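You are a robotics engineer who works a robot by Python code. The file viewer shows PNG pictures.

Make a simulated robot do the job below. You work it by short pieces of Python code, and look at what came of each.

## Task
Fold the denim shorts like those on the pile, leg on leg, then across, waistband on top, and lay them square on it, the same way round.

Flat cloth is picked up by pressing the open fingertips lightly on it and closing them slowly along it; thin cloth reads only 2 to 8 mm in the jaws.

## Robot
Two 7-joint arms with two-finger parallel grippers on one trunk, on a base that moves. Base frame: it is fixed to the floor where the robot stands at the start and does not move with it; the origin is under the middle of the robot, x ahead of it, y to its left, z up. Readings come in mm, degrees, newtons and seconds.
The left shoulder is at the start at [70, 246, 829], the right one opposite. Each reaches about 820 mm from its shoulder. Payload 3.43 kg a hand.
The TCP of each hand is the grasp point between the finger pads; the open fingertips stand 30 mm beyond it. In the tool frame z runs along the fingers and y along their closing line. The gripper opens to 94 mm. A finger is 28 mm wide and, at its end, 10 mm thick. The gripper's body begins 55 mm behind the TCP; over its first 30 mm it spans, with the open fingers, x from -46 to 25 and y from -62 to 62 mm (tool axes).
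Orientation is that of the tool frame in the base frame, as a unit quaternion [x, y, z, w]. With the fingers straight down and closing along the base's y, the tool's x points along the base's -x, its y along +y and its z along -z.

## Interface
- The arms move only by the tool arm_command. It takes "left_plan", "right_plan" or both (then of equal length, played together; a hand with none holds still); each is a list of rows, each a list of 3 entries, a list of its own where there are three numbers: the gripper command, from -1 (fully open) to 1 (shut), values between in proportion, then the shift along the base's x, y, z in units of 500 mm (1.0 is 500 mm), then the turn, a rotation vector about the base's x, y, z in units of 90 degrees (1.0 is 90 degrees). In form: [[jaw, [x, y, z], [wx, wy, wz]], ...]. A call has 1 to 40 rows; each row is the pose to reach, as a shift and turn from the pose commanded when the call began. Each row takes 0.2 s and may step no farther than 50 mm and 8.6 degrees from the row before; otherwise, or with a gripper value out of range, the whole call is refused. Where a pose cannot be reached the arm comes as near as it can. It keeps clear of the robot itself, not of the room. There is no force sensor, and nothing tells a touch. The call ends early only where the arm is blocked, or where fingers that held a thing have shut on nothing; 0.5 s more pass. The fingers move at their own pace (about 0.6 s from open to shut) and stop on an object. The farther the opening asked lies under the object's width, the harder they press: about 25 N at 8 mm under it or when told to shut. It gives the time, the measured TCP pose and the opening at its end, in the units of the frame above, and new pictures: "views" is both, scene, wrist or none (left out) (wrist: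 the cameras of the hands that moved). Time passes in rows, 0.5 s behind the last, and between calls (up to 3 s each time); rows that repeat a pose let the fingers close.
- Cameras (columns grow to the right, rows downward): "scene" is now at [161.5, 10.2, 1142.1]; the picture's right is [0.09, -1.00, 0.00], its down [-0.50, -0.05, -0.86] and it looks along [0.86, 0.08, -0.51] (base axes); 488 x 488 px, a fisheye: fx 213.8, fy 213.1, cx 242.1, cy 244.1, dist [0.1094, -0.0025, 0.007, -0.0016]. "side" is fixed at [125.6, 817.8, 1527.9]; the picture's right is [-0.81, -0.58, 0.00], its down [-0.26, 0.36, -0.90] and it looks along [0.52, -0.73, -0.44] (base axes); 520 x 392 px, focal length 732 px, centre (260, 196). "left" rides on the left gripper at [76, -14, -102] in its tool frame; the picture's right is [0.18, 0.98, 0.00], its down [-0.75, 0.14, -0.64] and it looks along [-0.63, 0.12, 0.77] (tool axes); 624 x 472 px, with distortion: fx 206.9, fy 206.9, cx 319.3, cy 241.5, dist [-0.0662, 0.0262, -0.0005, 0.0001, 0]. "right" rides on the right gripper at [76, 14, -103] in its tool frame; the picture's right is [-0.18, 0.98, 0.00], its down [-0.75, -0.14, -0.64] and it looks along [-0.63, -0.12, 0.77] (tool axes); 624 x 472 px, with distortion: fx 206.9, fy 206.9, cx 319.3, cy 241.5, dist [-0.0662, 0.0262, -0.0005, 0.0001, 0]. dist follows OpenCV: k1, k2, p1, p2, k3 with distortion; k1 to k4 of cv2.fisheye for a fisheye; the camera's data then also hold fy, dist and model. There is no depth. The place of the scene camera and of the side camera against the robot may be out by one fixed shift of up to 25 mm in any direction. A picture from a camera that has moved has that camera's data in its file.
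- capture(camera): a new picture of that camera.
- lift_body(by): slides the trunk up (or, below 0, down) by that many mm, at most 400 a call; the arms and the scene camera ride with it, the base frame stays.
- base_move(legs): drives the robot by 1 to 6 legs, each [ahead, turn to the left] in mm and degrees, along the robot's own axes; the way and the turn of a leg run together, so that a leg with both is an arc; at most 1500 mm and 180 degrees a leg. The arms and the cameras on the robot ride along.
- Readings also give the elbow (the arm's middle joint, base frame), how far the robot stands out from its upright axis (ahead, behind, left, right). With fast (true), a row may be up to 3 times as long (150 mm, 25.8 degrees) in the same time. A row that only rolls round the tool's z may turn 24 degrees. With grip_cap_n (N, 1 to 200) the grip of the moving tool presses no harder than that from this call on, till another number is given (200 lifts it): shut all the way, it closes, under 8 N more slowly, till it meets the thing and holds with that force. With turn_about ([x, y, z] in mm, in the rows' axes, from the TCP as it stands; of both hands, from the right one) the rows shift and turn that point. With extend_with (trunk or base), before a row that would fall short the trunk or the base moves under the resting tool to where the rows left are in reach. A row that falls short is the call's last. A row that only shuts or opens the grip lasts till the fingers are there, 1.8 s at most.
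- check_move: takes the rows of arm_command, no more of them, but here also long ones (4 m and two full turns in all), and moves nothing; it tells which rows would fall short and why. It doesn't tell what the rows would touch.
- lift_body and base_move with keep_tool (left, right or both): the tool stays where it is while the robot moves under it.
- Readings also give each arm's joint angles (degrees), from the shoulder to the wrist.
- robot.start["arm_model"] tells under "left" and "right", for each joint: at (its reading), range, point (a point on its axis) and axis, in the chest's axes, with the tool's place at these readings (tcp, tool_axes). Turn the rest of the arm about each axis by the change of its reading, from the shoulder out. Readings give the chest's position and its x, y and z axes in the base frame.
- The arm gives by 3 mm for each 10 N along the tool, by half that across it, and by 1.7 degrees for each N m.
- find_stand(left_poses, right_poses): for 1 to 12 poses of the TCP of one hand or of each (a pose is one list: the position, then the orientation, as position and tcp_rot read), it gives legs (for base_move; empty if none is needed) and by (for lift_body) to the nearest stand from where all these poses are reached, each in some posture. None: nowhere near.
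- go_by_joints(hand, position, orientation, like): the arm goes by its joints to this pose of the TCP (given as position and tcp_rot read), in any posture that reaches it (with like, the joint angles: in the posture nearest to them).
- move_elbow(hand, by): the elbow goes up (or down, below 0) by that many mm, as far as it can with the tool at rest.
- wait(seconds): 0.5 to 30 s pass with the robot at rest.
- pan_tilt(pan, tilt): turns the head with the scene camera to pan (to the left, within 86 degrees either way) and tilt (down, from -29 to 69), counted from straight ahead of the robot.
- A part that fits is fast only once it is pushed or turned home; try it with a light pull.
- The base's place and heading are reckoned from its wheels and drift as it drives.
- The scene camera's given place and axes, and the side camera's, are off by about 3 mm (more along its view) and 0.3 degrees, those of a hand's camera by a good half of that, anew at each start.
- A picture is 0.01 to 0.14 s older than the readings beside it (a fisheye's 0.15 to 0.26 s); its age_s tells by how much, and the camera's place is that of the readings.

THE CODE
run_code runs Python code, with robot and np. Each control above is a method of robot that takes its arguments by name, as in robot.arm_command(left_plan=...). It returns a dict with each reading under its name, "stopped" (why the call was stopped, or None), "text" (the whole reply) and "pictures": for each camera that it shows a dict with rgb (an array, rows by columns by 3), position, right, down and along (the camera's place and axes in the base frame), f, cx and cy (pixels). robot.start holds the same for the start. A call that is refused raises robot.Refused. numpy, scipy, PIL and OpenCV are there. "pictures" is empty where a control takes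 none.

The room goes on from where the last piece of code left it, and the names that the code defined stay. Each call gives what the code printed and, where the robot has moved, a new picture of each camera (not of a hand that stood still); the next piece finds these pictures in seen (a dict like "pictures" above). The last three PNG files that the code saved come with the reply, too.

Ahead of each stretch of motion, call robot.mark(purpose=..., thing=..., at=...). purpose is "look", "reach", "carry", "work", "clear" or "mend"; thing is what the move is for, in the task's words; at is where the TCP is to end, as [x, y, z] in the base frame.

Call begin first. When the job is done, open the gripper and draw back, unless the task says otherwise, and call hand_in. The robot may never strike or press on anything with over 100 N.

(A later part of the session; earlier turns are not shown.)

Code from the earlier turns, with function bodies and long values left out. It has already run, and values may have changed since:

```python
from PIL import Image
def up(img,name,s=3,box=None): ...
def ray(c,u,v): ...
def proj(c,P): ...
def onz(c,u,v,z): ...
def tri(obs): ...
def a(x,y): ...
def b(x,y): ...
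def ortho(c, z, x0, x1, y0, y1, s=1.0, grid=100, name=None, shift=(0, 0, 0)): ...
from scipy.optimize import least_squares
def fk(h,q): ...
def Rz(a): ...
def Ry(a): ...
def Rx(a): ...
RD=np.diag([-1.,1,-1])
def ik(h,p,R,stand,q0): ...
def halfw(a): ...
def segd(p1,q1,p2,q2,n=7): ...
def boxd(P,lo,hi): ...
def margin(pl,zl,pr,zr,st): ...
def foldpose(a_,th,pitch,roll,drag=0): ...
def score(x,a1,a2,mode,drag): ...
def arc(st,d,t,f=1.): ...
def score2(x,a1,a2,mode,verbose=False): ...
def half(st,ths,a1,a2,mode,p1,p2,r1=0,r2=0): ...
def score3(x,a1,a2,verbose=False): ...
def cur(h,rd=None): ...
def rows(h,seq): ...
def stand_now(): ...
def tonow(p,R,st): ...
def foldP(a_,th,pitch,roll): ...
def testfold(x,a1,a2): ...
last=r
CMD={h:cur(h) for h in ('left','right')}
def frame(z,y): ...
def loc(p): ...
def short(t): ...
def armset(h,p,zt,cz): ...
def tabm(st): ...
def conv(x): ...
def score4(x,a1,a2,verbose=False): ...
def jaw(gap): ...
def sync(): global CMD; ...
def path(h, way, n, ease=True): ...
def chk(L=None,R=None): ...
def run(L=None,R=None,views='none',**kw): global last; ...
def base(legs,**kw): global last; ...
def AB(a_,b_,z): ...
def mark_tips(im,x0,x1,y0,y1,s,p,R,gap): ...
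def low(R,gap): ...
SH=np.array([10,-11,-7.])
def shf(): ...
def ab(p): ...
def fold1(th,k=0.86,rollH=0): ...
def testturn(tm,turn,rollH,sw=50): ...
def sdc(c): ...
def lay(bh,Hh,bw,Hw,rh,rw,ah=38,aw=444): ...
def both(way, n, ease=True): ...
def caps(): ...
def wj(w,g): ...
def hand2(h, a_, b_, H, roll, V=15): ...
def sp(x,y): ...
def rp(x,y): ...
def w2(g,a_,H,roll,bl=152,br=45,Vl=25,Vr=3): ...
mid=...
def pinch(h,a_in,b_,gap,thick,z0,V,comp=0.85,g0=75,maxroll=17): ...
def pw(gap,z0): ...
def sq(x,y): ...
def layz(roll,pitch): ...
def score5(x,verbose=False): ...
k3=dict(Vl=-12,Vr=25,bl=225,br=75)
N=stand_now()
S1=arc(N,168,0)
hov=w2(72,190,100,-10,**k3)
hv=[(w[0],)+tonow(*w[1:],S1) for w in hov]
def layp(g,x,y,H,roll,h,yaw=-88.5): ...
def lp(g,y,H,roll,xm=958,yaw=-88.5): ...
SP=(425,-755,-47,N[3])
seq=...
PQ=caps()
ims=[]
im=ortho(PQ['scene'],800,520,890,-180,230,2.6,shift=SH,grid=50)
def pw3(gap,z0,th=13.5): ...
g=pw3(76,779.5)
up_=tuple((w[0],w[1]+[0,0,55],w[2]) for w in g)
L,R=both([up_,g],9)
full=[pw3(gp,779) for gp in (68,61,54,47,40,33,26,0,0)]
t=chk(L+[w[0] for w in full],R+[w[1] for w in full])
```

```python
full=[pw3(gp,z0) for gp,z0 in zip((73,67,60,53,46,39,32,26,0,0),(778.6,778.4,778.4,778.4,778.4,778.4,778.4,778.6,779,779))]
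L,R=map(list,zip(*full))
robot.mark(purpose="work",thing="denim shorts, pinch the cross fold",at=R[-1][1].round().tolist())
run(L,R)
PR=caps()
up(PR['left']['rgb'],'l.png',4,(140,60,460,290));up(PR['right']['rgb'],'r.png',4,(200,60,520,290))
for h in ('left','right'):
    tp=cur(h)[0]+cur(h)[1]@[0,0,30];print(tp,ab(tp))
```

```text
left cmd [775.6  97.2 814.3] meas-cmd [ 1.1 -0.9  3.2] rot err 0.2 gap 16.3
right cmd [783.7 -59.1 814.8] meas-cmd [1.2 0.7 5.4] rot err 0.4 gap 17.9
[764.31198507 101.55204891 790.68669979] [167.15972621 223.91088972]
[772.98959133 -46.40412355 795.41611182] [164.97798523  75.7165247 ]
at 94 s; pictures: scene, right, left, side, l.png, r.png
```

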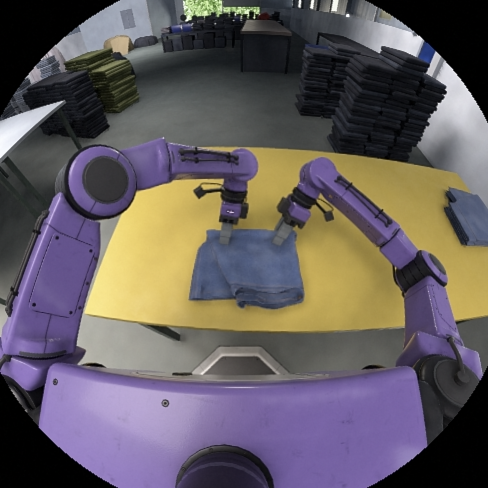

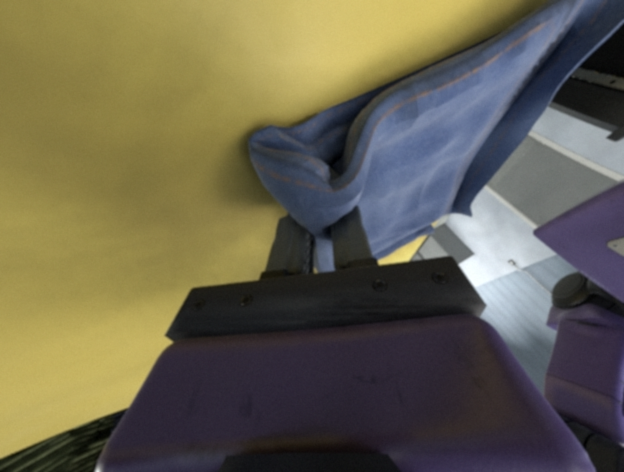

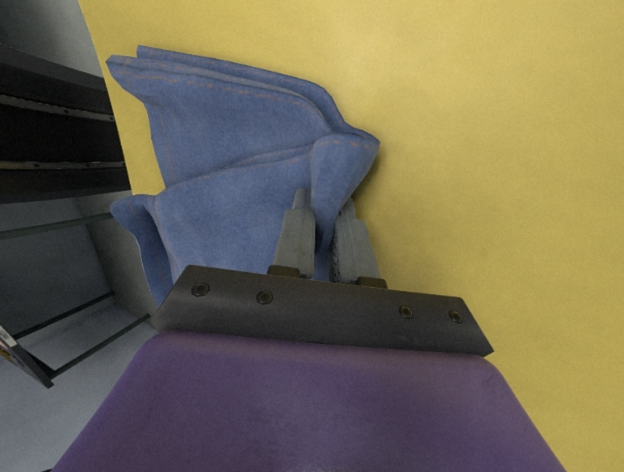

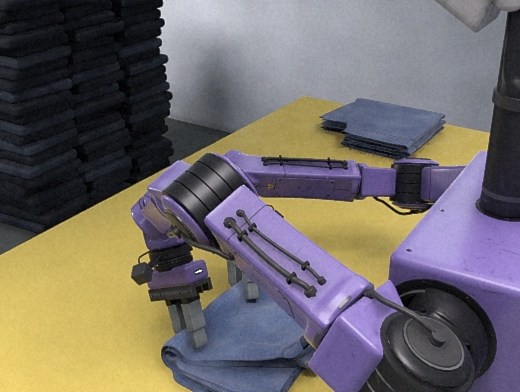

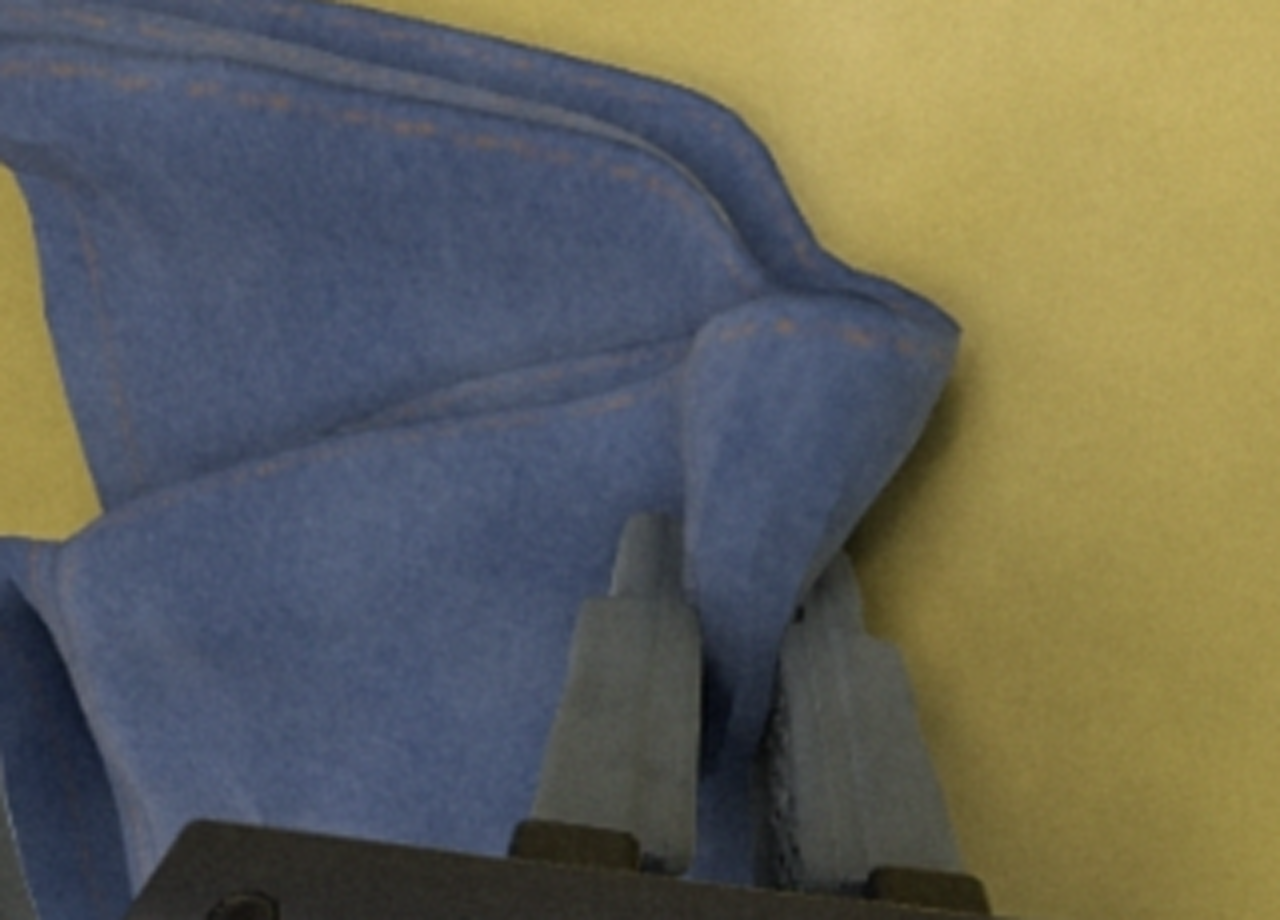

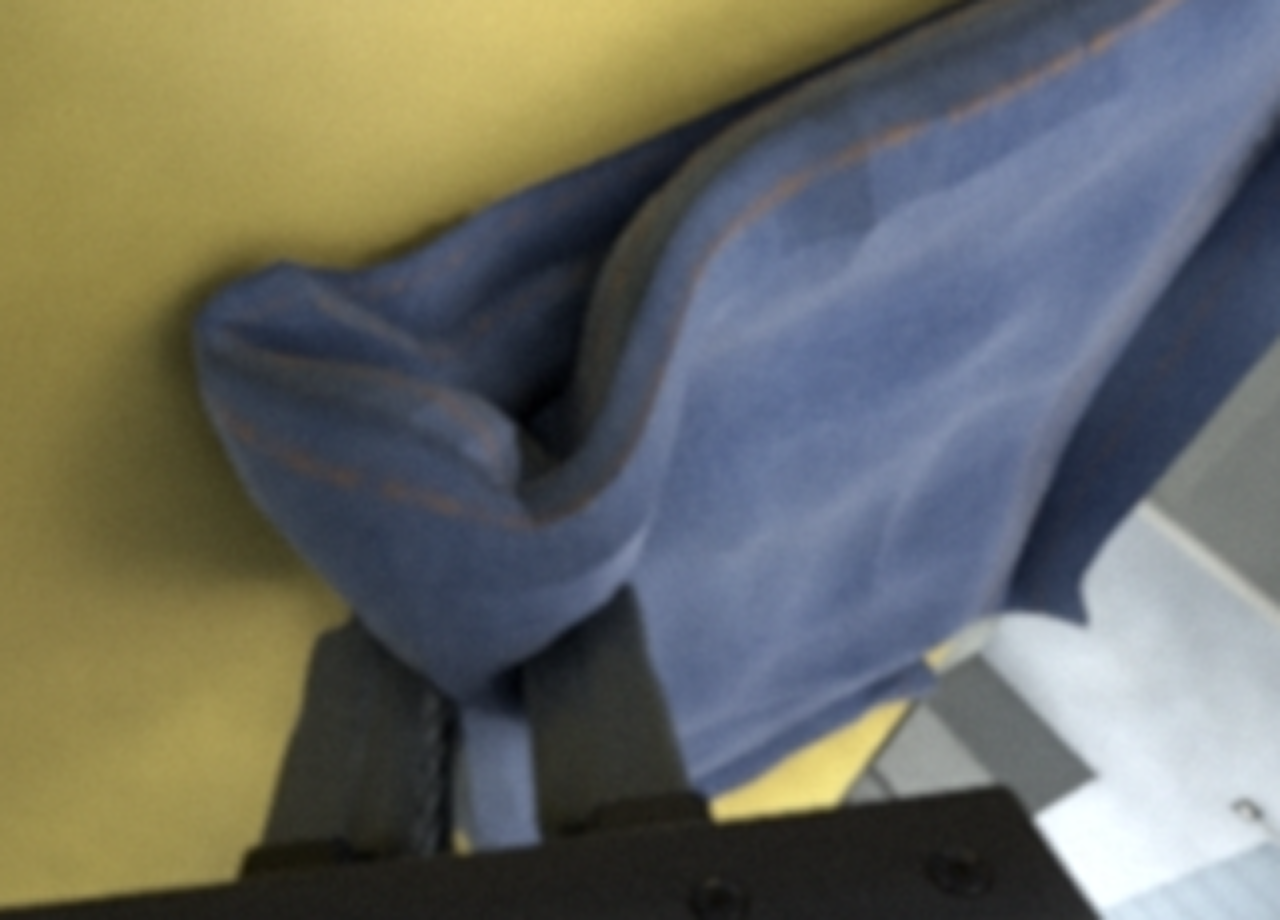

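```python
N=stand_now();SP=(425,-755,-47,N[3])
pre=lp(0,-785,245,-26)
pre_now=tuple((1,)+tonow(*w[1:],SP) for w in pre)
print([w[1].round() for w in pre_now])
way=[w2(0,162,55,-24,**k3),w2(0,140,125,-25,**k3),w2(0,105,190,-25,**k3),w2(0,75,250,-25,**k3),w2(0,75,290,-25,**k3)]
L,R=both(way,13)
robot.mark(purpose="carry",thing="folded denim shorts",at=R[-1][1].round().tolist())
t=chk(L+[pre_now[0]],R+[pre_now[1]]);print(t)
if t.startswith('every'):run(L,R)
```

```text
[array([ 692.,  469., 1103.]), array([ 598.,  344., 1101.])]
every row is in reach
left cmd [ 685.1   90.6 1099.6] meas-cmd [ 0.8 -0.3 -0.8] rot err 0.3 gap 15.2
right cmd [ 695.7  -65.5 1097.6] meas-cmd [ 0.5  0.2 -0.7] rot err 0.3 gap 15.6
at 97 s; pictures: scene, right, left, side
```

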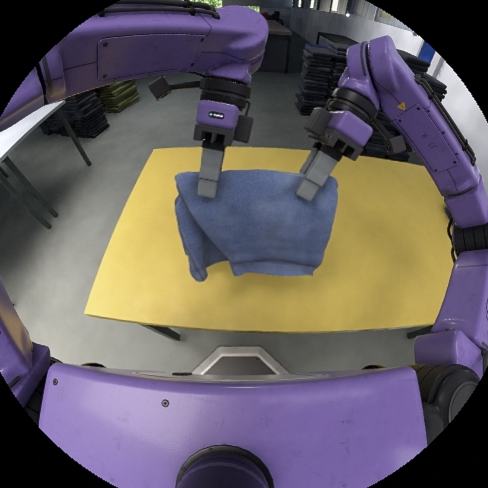

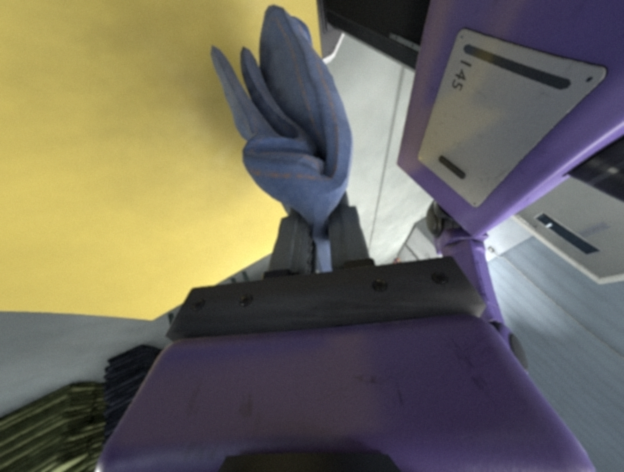

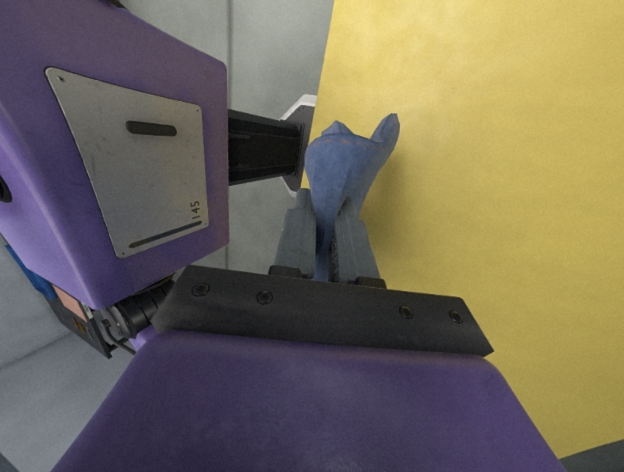

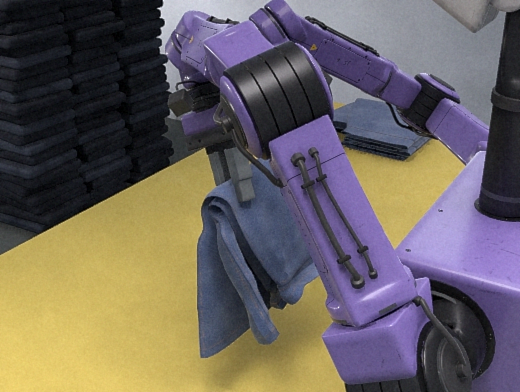

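```python
PS=dict(seen)
up(PS['side']['rgb'],'side.png',5,(170,140,350,380));up(PS['scene']['rgb'],'s.png',6,(150,140,360,300));up(PS['right']['rgb'],'r.png',5,(190,0,390,250))
Sd=sdc(PS['side']);Sc=sdc(PS['scene'])
print('outer hem 1',tri([(Sd,203,357),(PS['left'],396,114)]),'outer hem 2',tri([(Sd,270,343),(Sc,200,280)]))
```

```text
outer hem 1 (array([678.1, 186.7, 867.9]), [2.4, 2.4]) outer hem 2 (array([600.7, 126.9, 888.1]), [2.0, 2.0])
at 97 s; pictures: side.png, s.png, r.png
```

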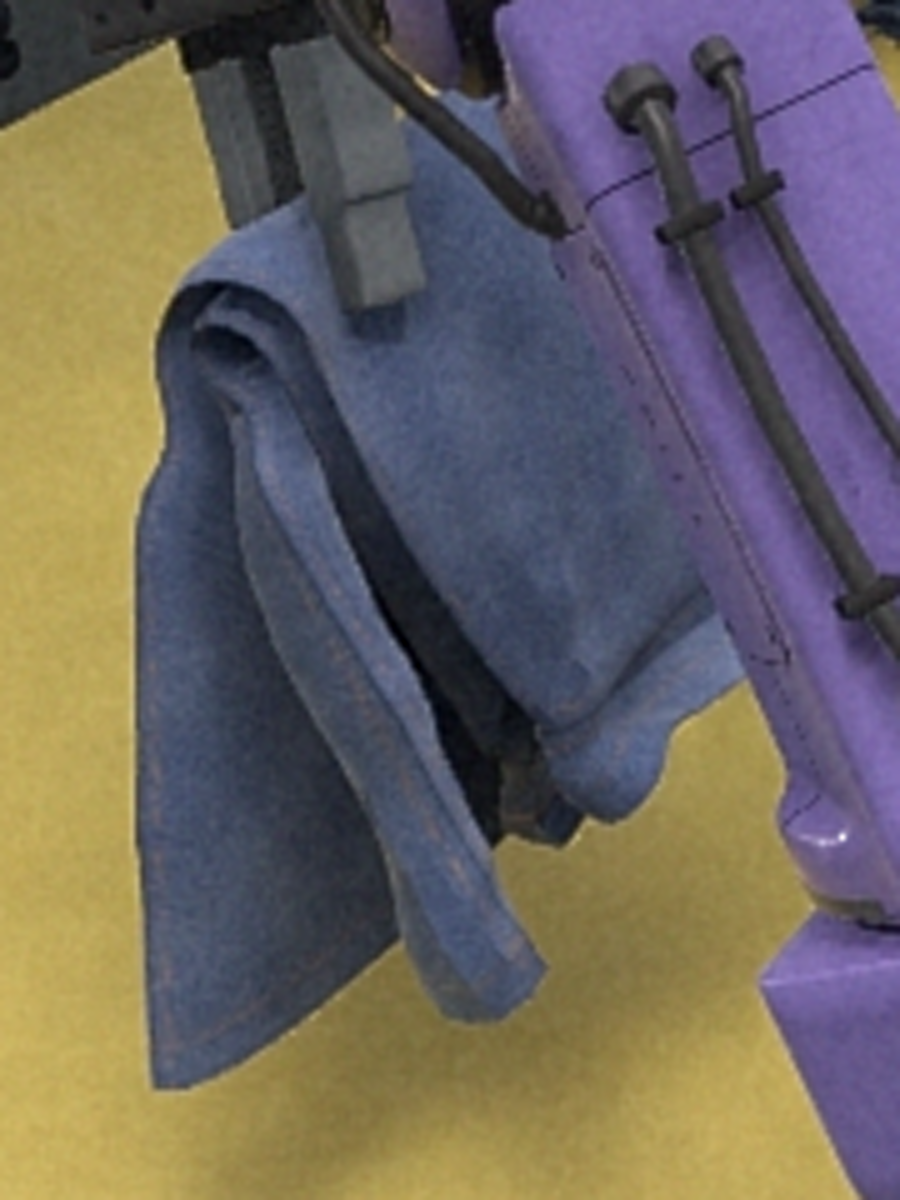

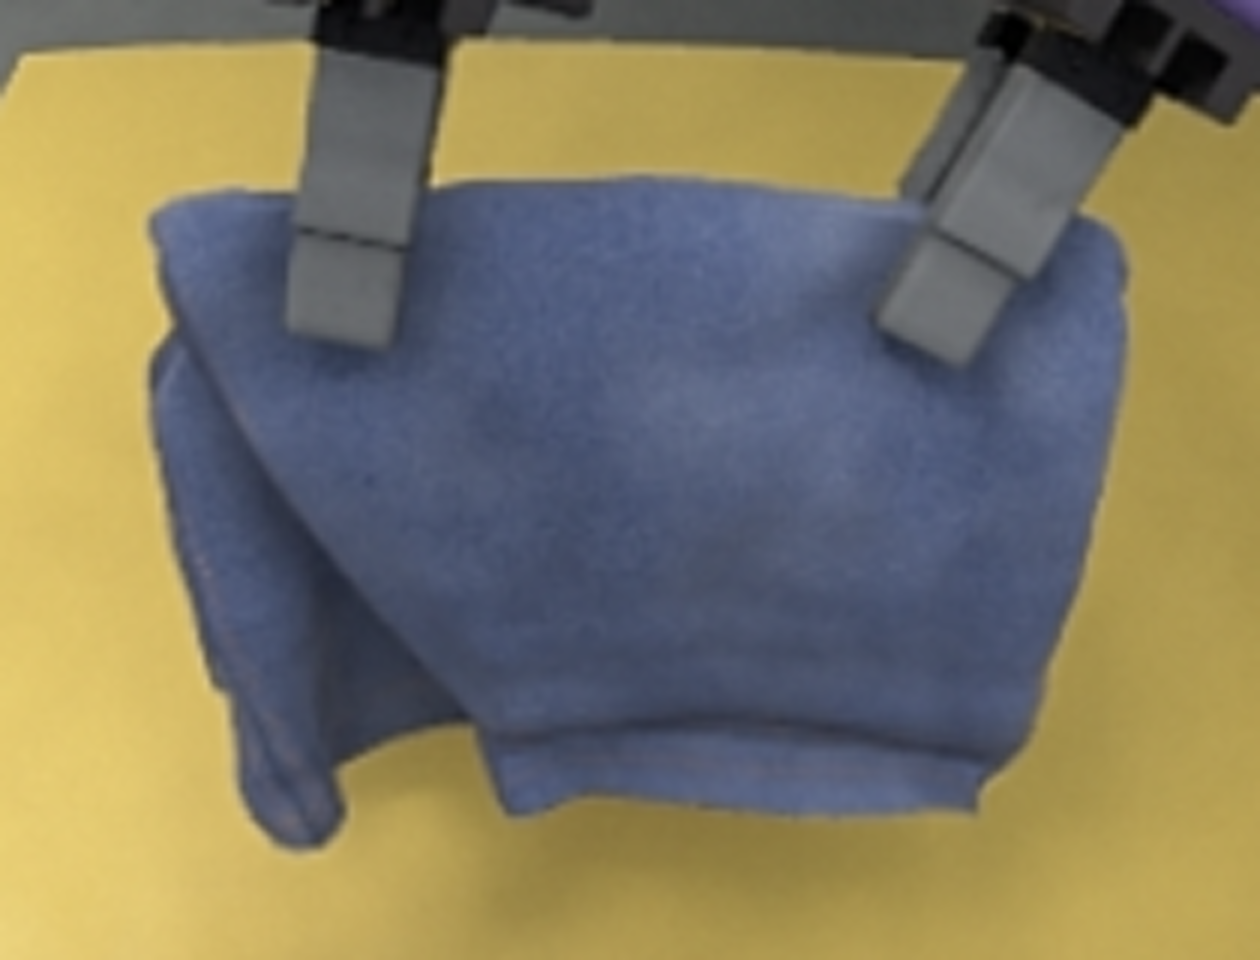

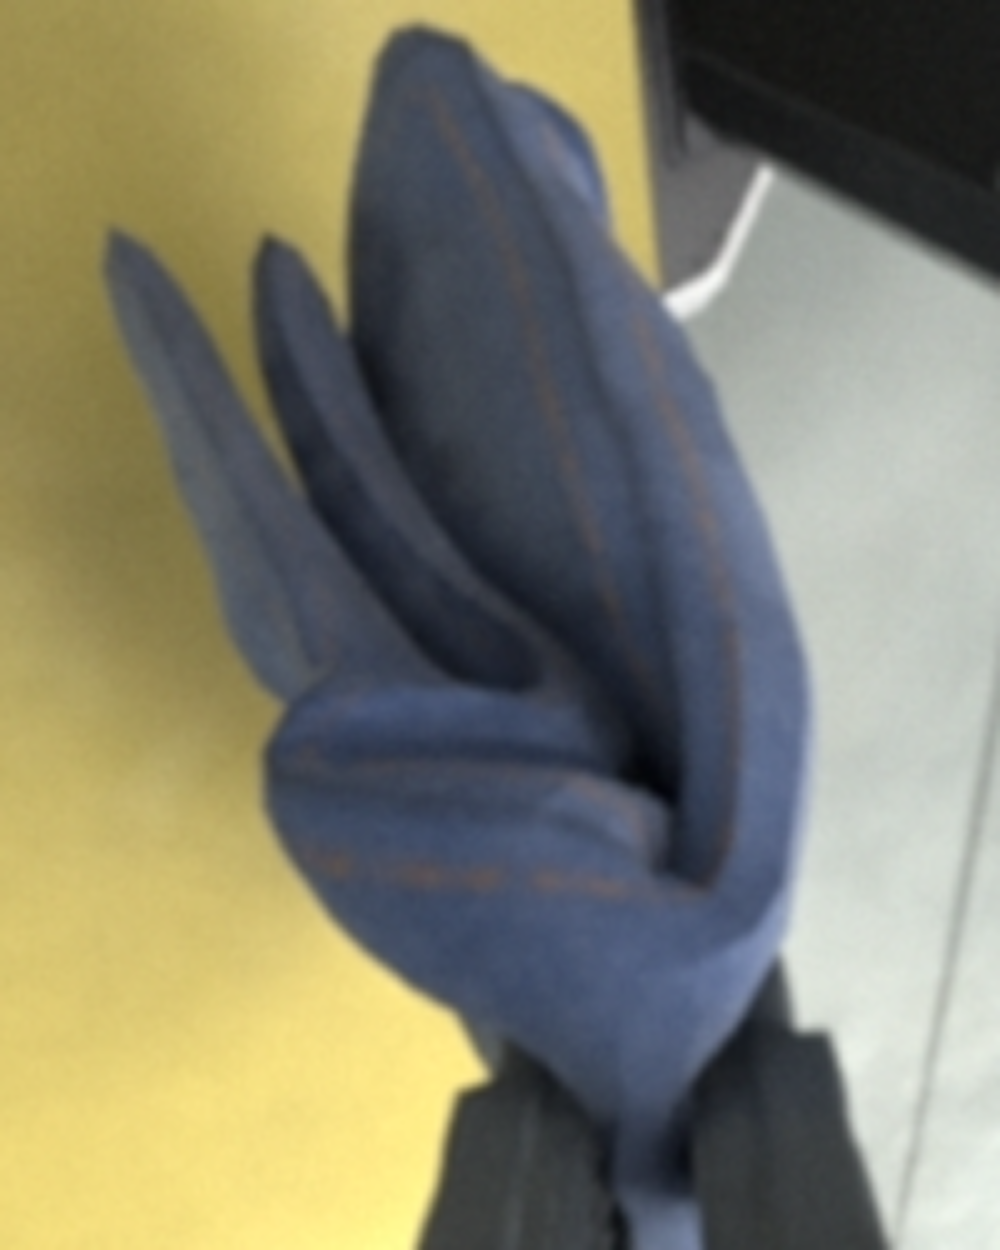

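```python
N=stand_now()
def endof(legs,st):
    for d,t in legs:st=arc(st,d,t)
    return st
s=least_squares(lambda x:np.array(endof([[0,x[0]],[x[1],0],[150,x[2]]],N)[:3])-[422,-752,-47],[-86,640,34]);print(s.x)
robot.mark(purpose="carry",thing="folded denim shorts",at=pre[1][1].round().tolist())
base([[0,float(s.x[0])]])
pre_now=tuple((1,)+tonow(*w[1:],SP) for w in pre)
m=tuple((1,0.5*(CMD[h][0]+w[1])+Rz(stand_now()[2])@[35,0,0],mid(CMD[h][1],w[2],.5)) for h,w in zip(('left','right'),pre_now))
L,R=both([m,pre_now],16)
print([round(float(np.linalg.norm((l[1]+l[2]@[0,0,30])-(r_[1]+r_[2]@[0,0,30]))),1) for l,r_ in zip(L,R)])
t=chk(L,R);print(t)
```

```text
[-88.28507882 643.73348425  36.48507882]
None [289.2, 22.1, -84.6] [288.4, 21.1, 1055.2]
[147.7, 146.1, 144.4, 142.8, 141.5, 140.4, 139.8, 139.7, 140.1, 140.9, 142.2, 143.7, 145.3, 147.0, 148.6, 150.0]
every row is in reach
at 102 s; pictures: scene, right, left, side
```

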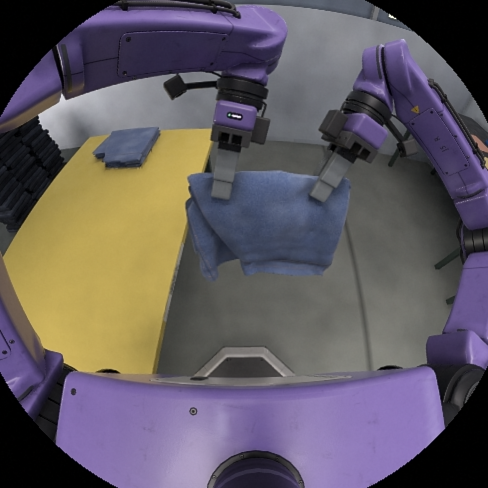

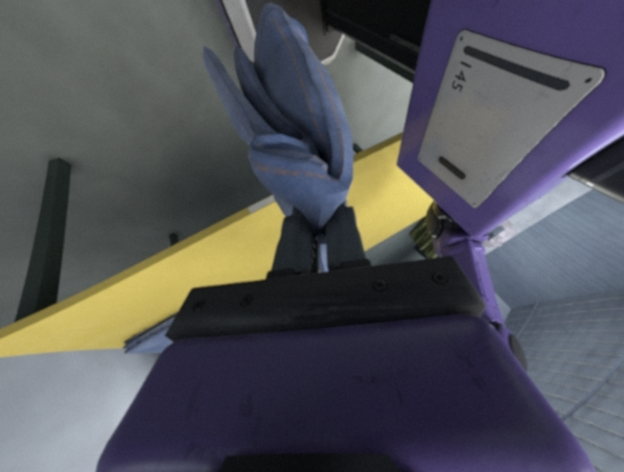

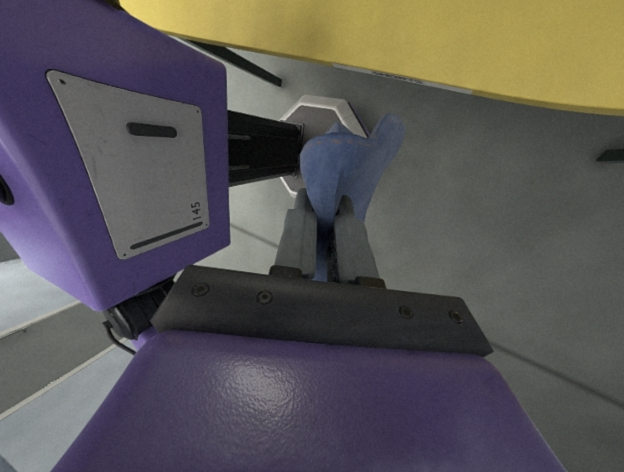

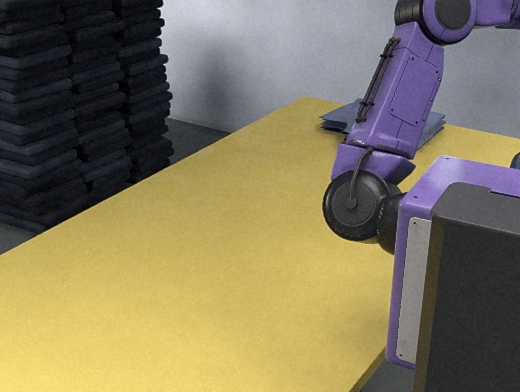

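```python
PT=caps()
ortho(PT['scene'],832,450,1350,-1250,-450,1.1,shift=SH,grid=50,name='o1.png')
def tips():return [CMD[h][0]+CMD[h][1]@[0,0,30] for h in ('left','right')]
def state():
    tl,tr=tips();c=(tl+tr)/2;d=tl-tr
    return np.array([c[0],c[1],c[2]-832,np.degrees(np.arctan2(d[1],d[0]))-90])
def pair(g,x,y,H,yaw,roll):return lp(g,y,H,roll,xm=x,yaw=yaw)
s0=np.r_[state(),-25];N=stand_now()
c=tonow(np.array([958,-785,832+245.]),np.eye(3),SP)[0]
s1=np.array([c[0],c[1],245,-88.5+N[2]-SP[2],-26]);print(s0,s1)
n=16;tt=np.arange(1,n+1)/n;tt=0.3*tt+0.7*tt*tt*(3-2*tt)
fwd=Rz(N[2])@[1,0,0]
seq=[pair(0,*(s0+(s1-s0)*f+np.r_[fwd[:2]*30*np.sin(np.pi*f),0,0,0])) for f in tt]
L,R=map(list,zip(*seq));t=chk(L,R);print(t)
if t.startswith('every'):
    robot.mark(purpose="carry",thing="folded denim shorts",at=pre[1][1].round().tolist())
    run(L,R)
    s=least_squares(lambda x:np.array(endof([[x[0],x[1]],[x[2],x[3]]],stand_now())[:3].__add__((x[2],)))-[422,-752,-47,150],[640,0,150,36]);print(s.x)
    base([[float(s.x[0]),float(s.x[1])]]);print(last['text'])
```

```text
[ 290.43838243 -368.11010887  240.34177098  -85.30587837  -25.        ] [ 693.18602499 -326.87606166  245.         -126.1         -26.        ]
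every row is in reach
left cmd [ 741.2 -377.8 1103.4] meas-cmd [ 1.9  0.7 -0.8] rot err 0.4 gap 13.7
right cmd [ 615.3 -284.8 1101.4] meas-cmd [ 2.5  0.  -1.3] rot err 0.4 gap 11.8
[644.30264023   1.7267039  150.          35.8732961 ]
None [361.8, -614.0, -82.4] [360.1, -615.0, 1055.0]
t: 111.5
left_position: [828.7, -995.4, 1102.3]
left_tcp_rot: [0.92, -0.306, 0.161, -0.182]
left_finger_gap: 13.7
left_joint angles: [158.7, 50.7, 35.8, 95.5, -8.8, -152.7, -48.8]
left_elbow: [836.0, -717.0, 1230.0]
right_position: [699.8, -907.9, 1099.8]
right_tcp_rot: [0.322, 0.897, 0.146, 0.266]
right_finger_gap: 11.8
right_joint angles: [112.4, -17.2, 104.6, 68.8, -48.6, -81.8, 71.3]
right_elbow: [268.0, -944.0, 1164.0]
trunk travel left (down, up): [-635.0, 205.0]
robot x, y, heading: [361.8, -614.0, -82.4]
stands out: [530.0, 270.0, 540.0, 310.0]
chest position: [360.1, -615.0, 1055.0]
chest axes: [[0.1295, -0.9916, -0.0011], [0.9916, 0.1295, -0.0006], [0.0007, -0.001, 1.0]]
head pan, tilt: [-0.1, 57.9]
at 112 s; pictures: scene, right, left, side, o1.png
```

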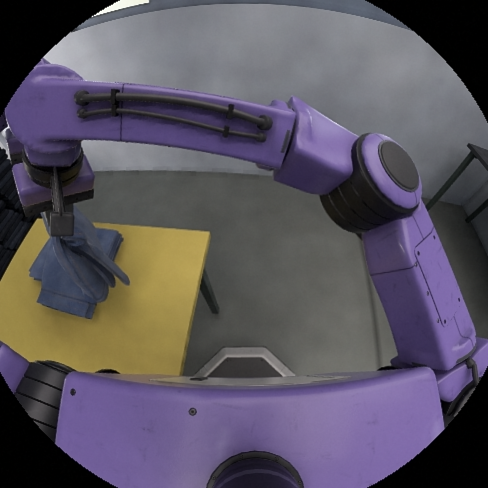

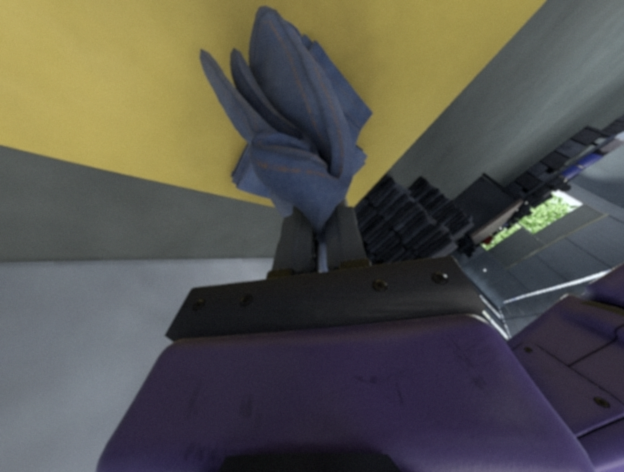

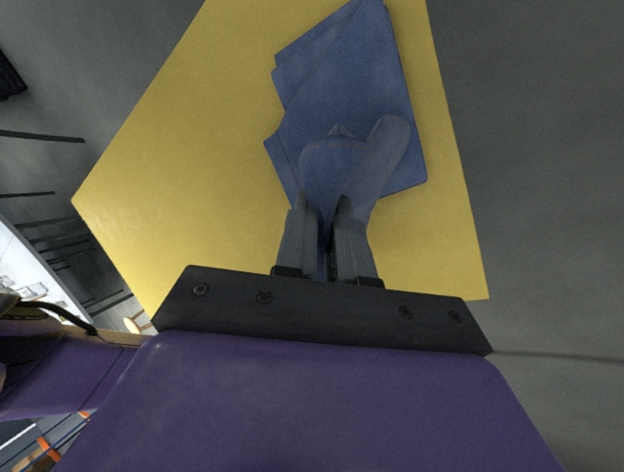

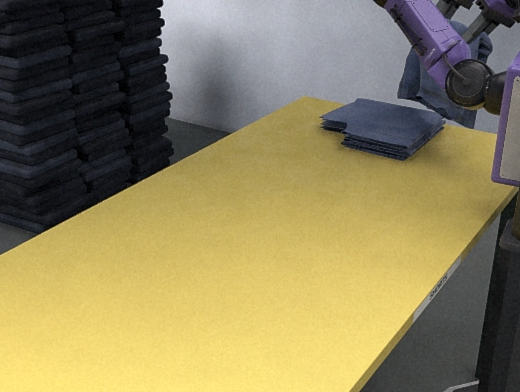

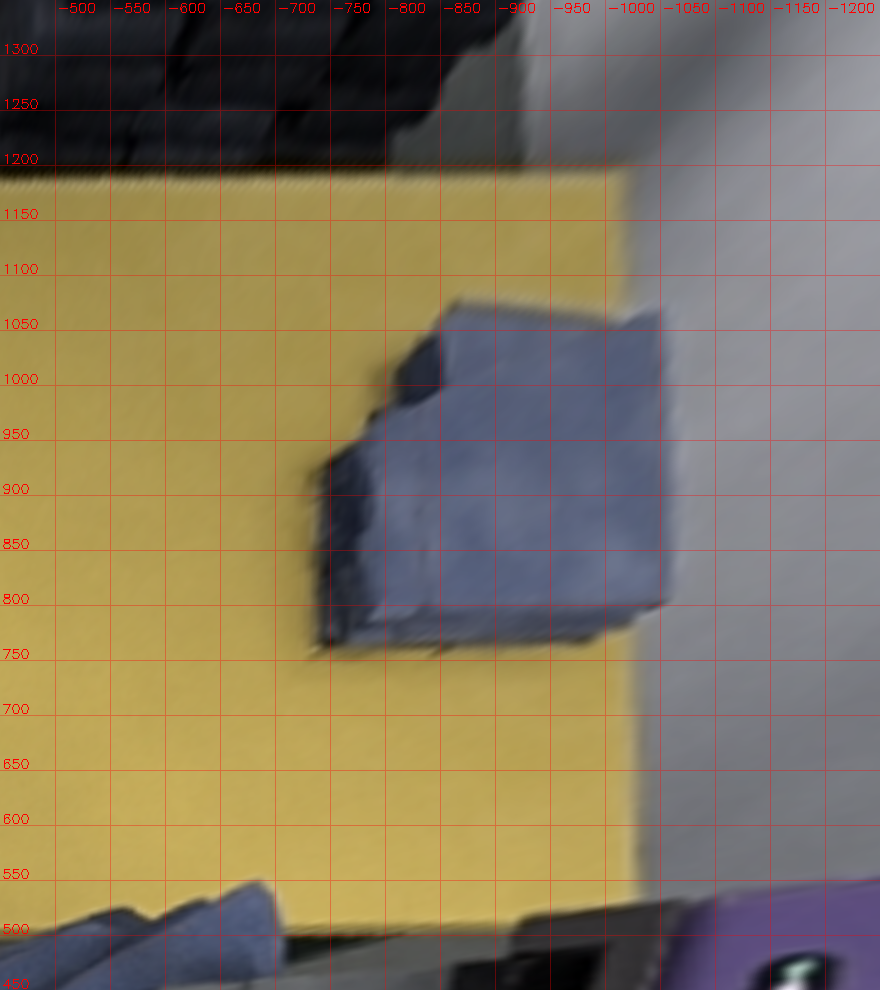

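```python
PU=dict(seen)
o1=ortho(PU['left'],832,700,1200,-1150,-700,1.6,grid=50);o2=ortho(PU['scene'],832,700,1200,-1150,-700,1.6,shift=SH,grid=50)
Image.fromarray(np.hstack([o1,o2])).save('o1.png')
o1=ortho(PU['left'],781,450,1350,-1200,-500,1.0,grid=50);o2=ortho(PU['scene'],781,450,1350,-1200,-500,1.0,shift=SH,grid=50)
Image.fromarray(np.hstack([o1,o2])).save('o2.png')
print('leg foot',onz(sdc(PU['scene']),216,313,0),onz(sdc(PU['scene']),218,310,0))
print('base corners',[onz(sdc(PU['scene']),u,v,150).round() for u,v in ((225,347),(266,347),(296,373),(197,373))])
up(PU['scene']['rgb'],'s.png',6,(0,200,160,340))
```

```text
leg foot [  587.03423855 -1053.92598479     0.        ] [  578.06486157 -1074.55431747     0.        ]
base corners [array([ 487., -847.,  150.]), array([ 277., -873.,  150.]), array([ 114., -756.,  150.]), array([ 606., -695.,  150.])]
at 112 s; pictures: o1.png, o2.png, s.png
```

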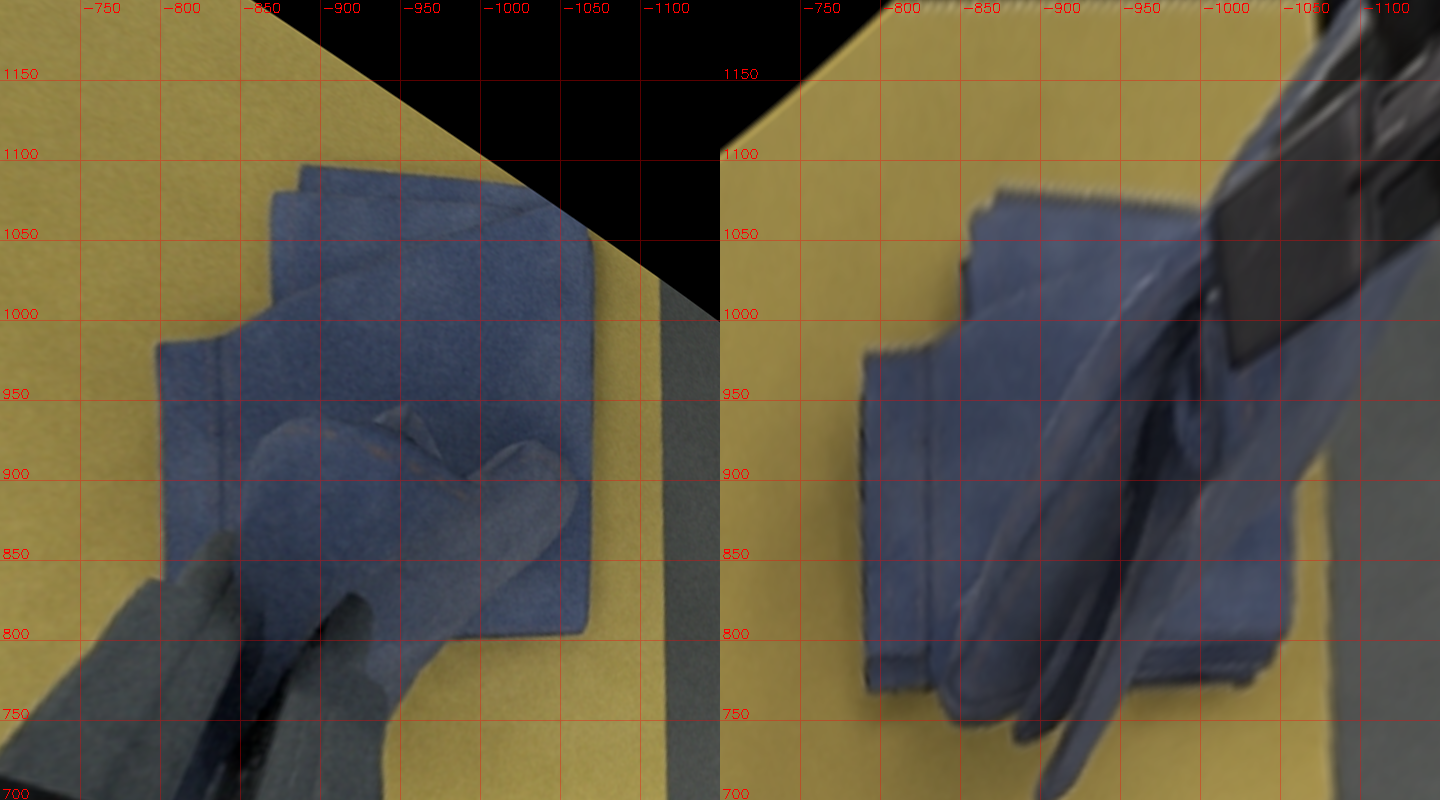

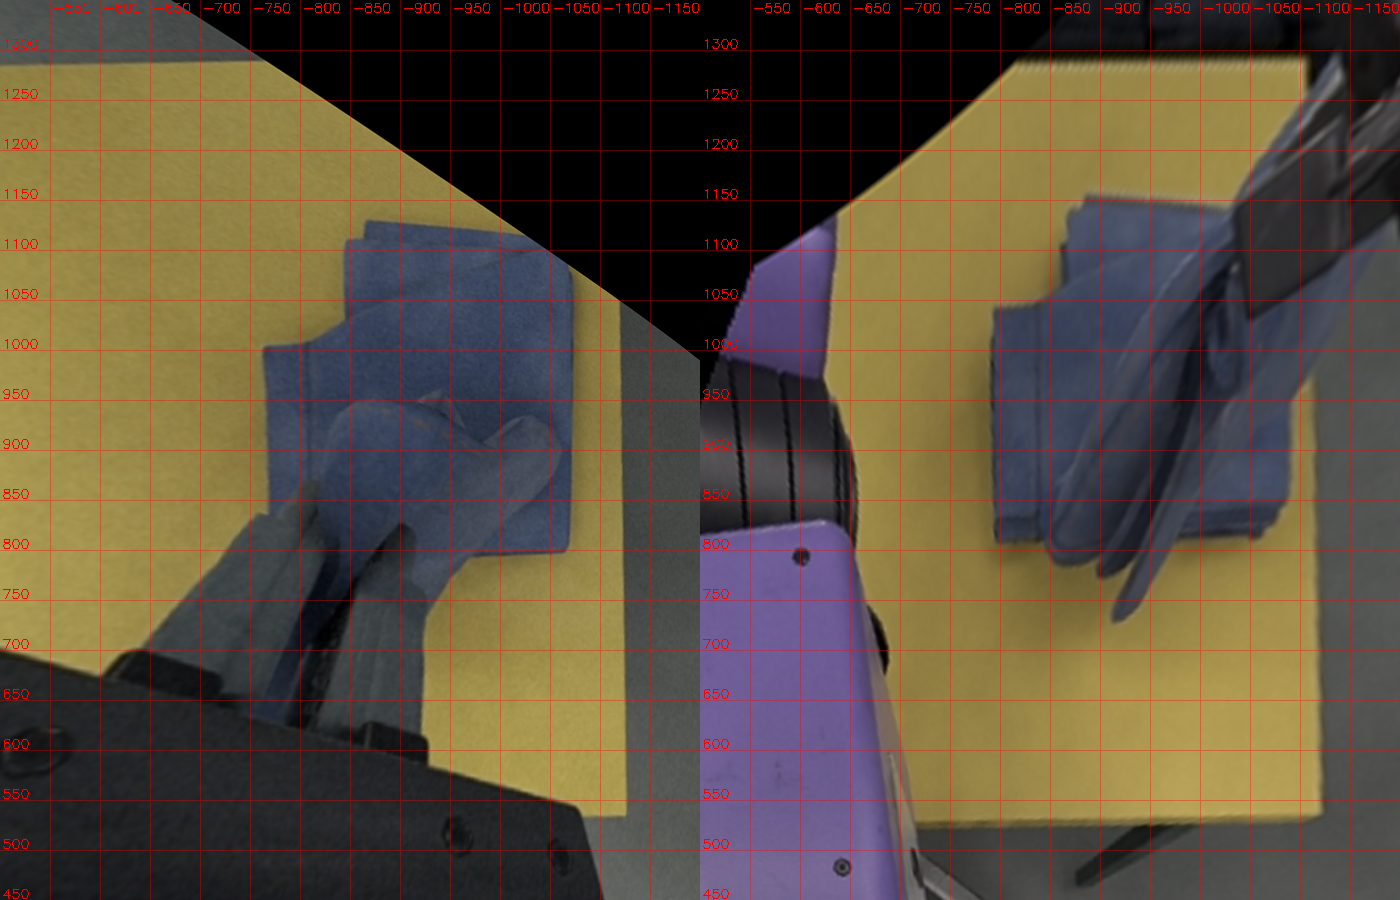

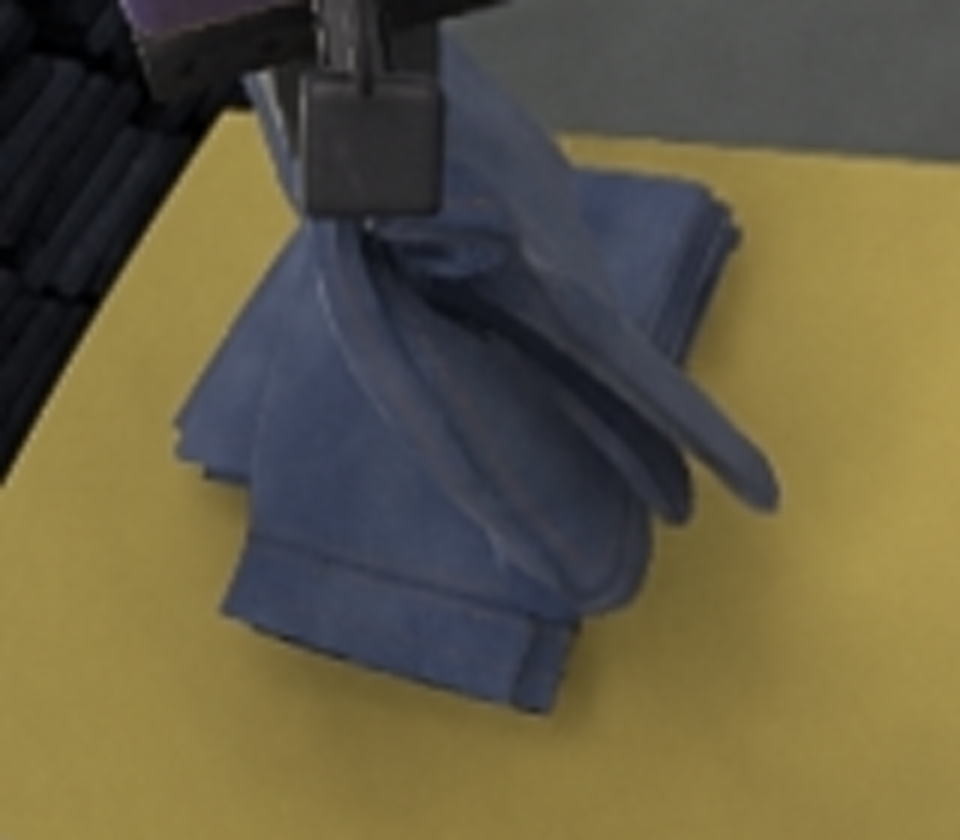

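```python
N=stand_now();legs=[[85,0],[85,35]];E=endof(legs,N);print(np.round(E))
XM,YAW=940,-89.2
LAY=[(-792,200,-31),(-792,165,-34),(-825,148,-37),(-872,122,-40),(-925,88,-43),(-970,58,-44),(-998,42,-44)]
seq=[pair(0,XM,y,H,YAW,ro) for y,H,ro in LAY]+[pair(45,XM,-1040,42,YAW,-35),pair(50,XM,-1095,65,YAW,-15)]
L=[(w[0][0],)+tonow(*w[0][1:],E) for w in seq];R=[(w[1][0],)+tonow(*w[1][1:],E) for w in seq]
t=chk(L,R);print(t)
if t.startswith('every'):
    robot.mark(purpose="carry",thing="folded denim shorts",at=seq[0][1][1].round().tolist())
    base(legs);print(last['text'],state())
    PV=caps()
    o1=ortho(PV['left'],832,700,1200,-1150,-700,1.6,grid=50);o2=ortho(PV['right'],832,700,1200,-1150,-700,1.6,grid=50)
    Image.fromarray(np.hstack([o1,o2])).save('o1.png')
    ortho(PV['scene'],832,700,1200,-1150,-700,1.6,shift=SH,grid=50,name='o2.png')
```

```text
[ 409. -774.  -47. 1055.]
every row is in reach
None [405.0, -771.9, -46.9] [405.1, -772.2, 1055.0]
t: 117.5
left_position: [1007.3, -807.2, 1102.7]
left_tcp_rot: [0.97, -0.009, 0.097, -0.223]
left_finger_gap: 13.7
left_joint angles: [158.7, 50.6, 35.8, 95.6, -8.8, -152.6, -48.8]
left_elbow: [852.0, -577.0, 1230.0]
right_position: [852.0, -811.1, 1100.2]
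right_tcp_rot: [0.031, 0.953, 0.219, 0.208]
right_finger_gap: 11.8
right_joint angles: [112.6, -17.2, 104.5, 68.8, -48.5, -81.7, 71.3]
right_elbow: [523.0, -1092.0, 1165.0]
trunk travel left (down, up): [-635.0, 205.0]
robot x, y, heading: [405.0, -771.9, -46.9]
stands out: [530.0, 270.0, 540.0, 310.0]
chest position: [405.1, -772.2, 1055.0]
chest axes: [[0.6847, -0.7288, -0.0004], [0.7288, 0.6847, -0.0002], [0.0004, -0.0002, 1.0]]
head pan, tilt: [-0.1, 57.9] [ 938.68052853 -796.62228484  243.95959831  -88.19281563]
at 118 s; pictures: scene, right, left, side, o1.png, o2.png
```

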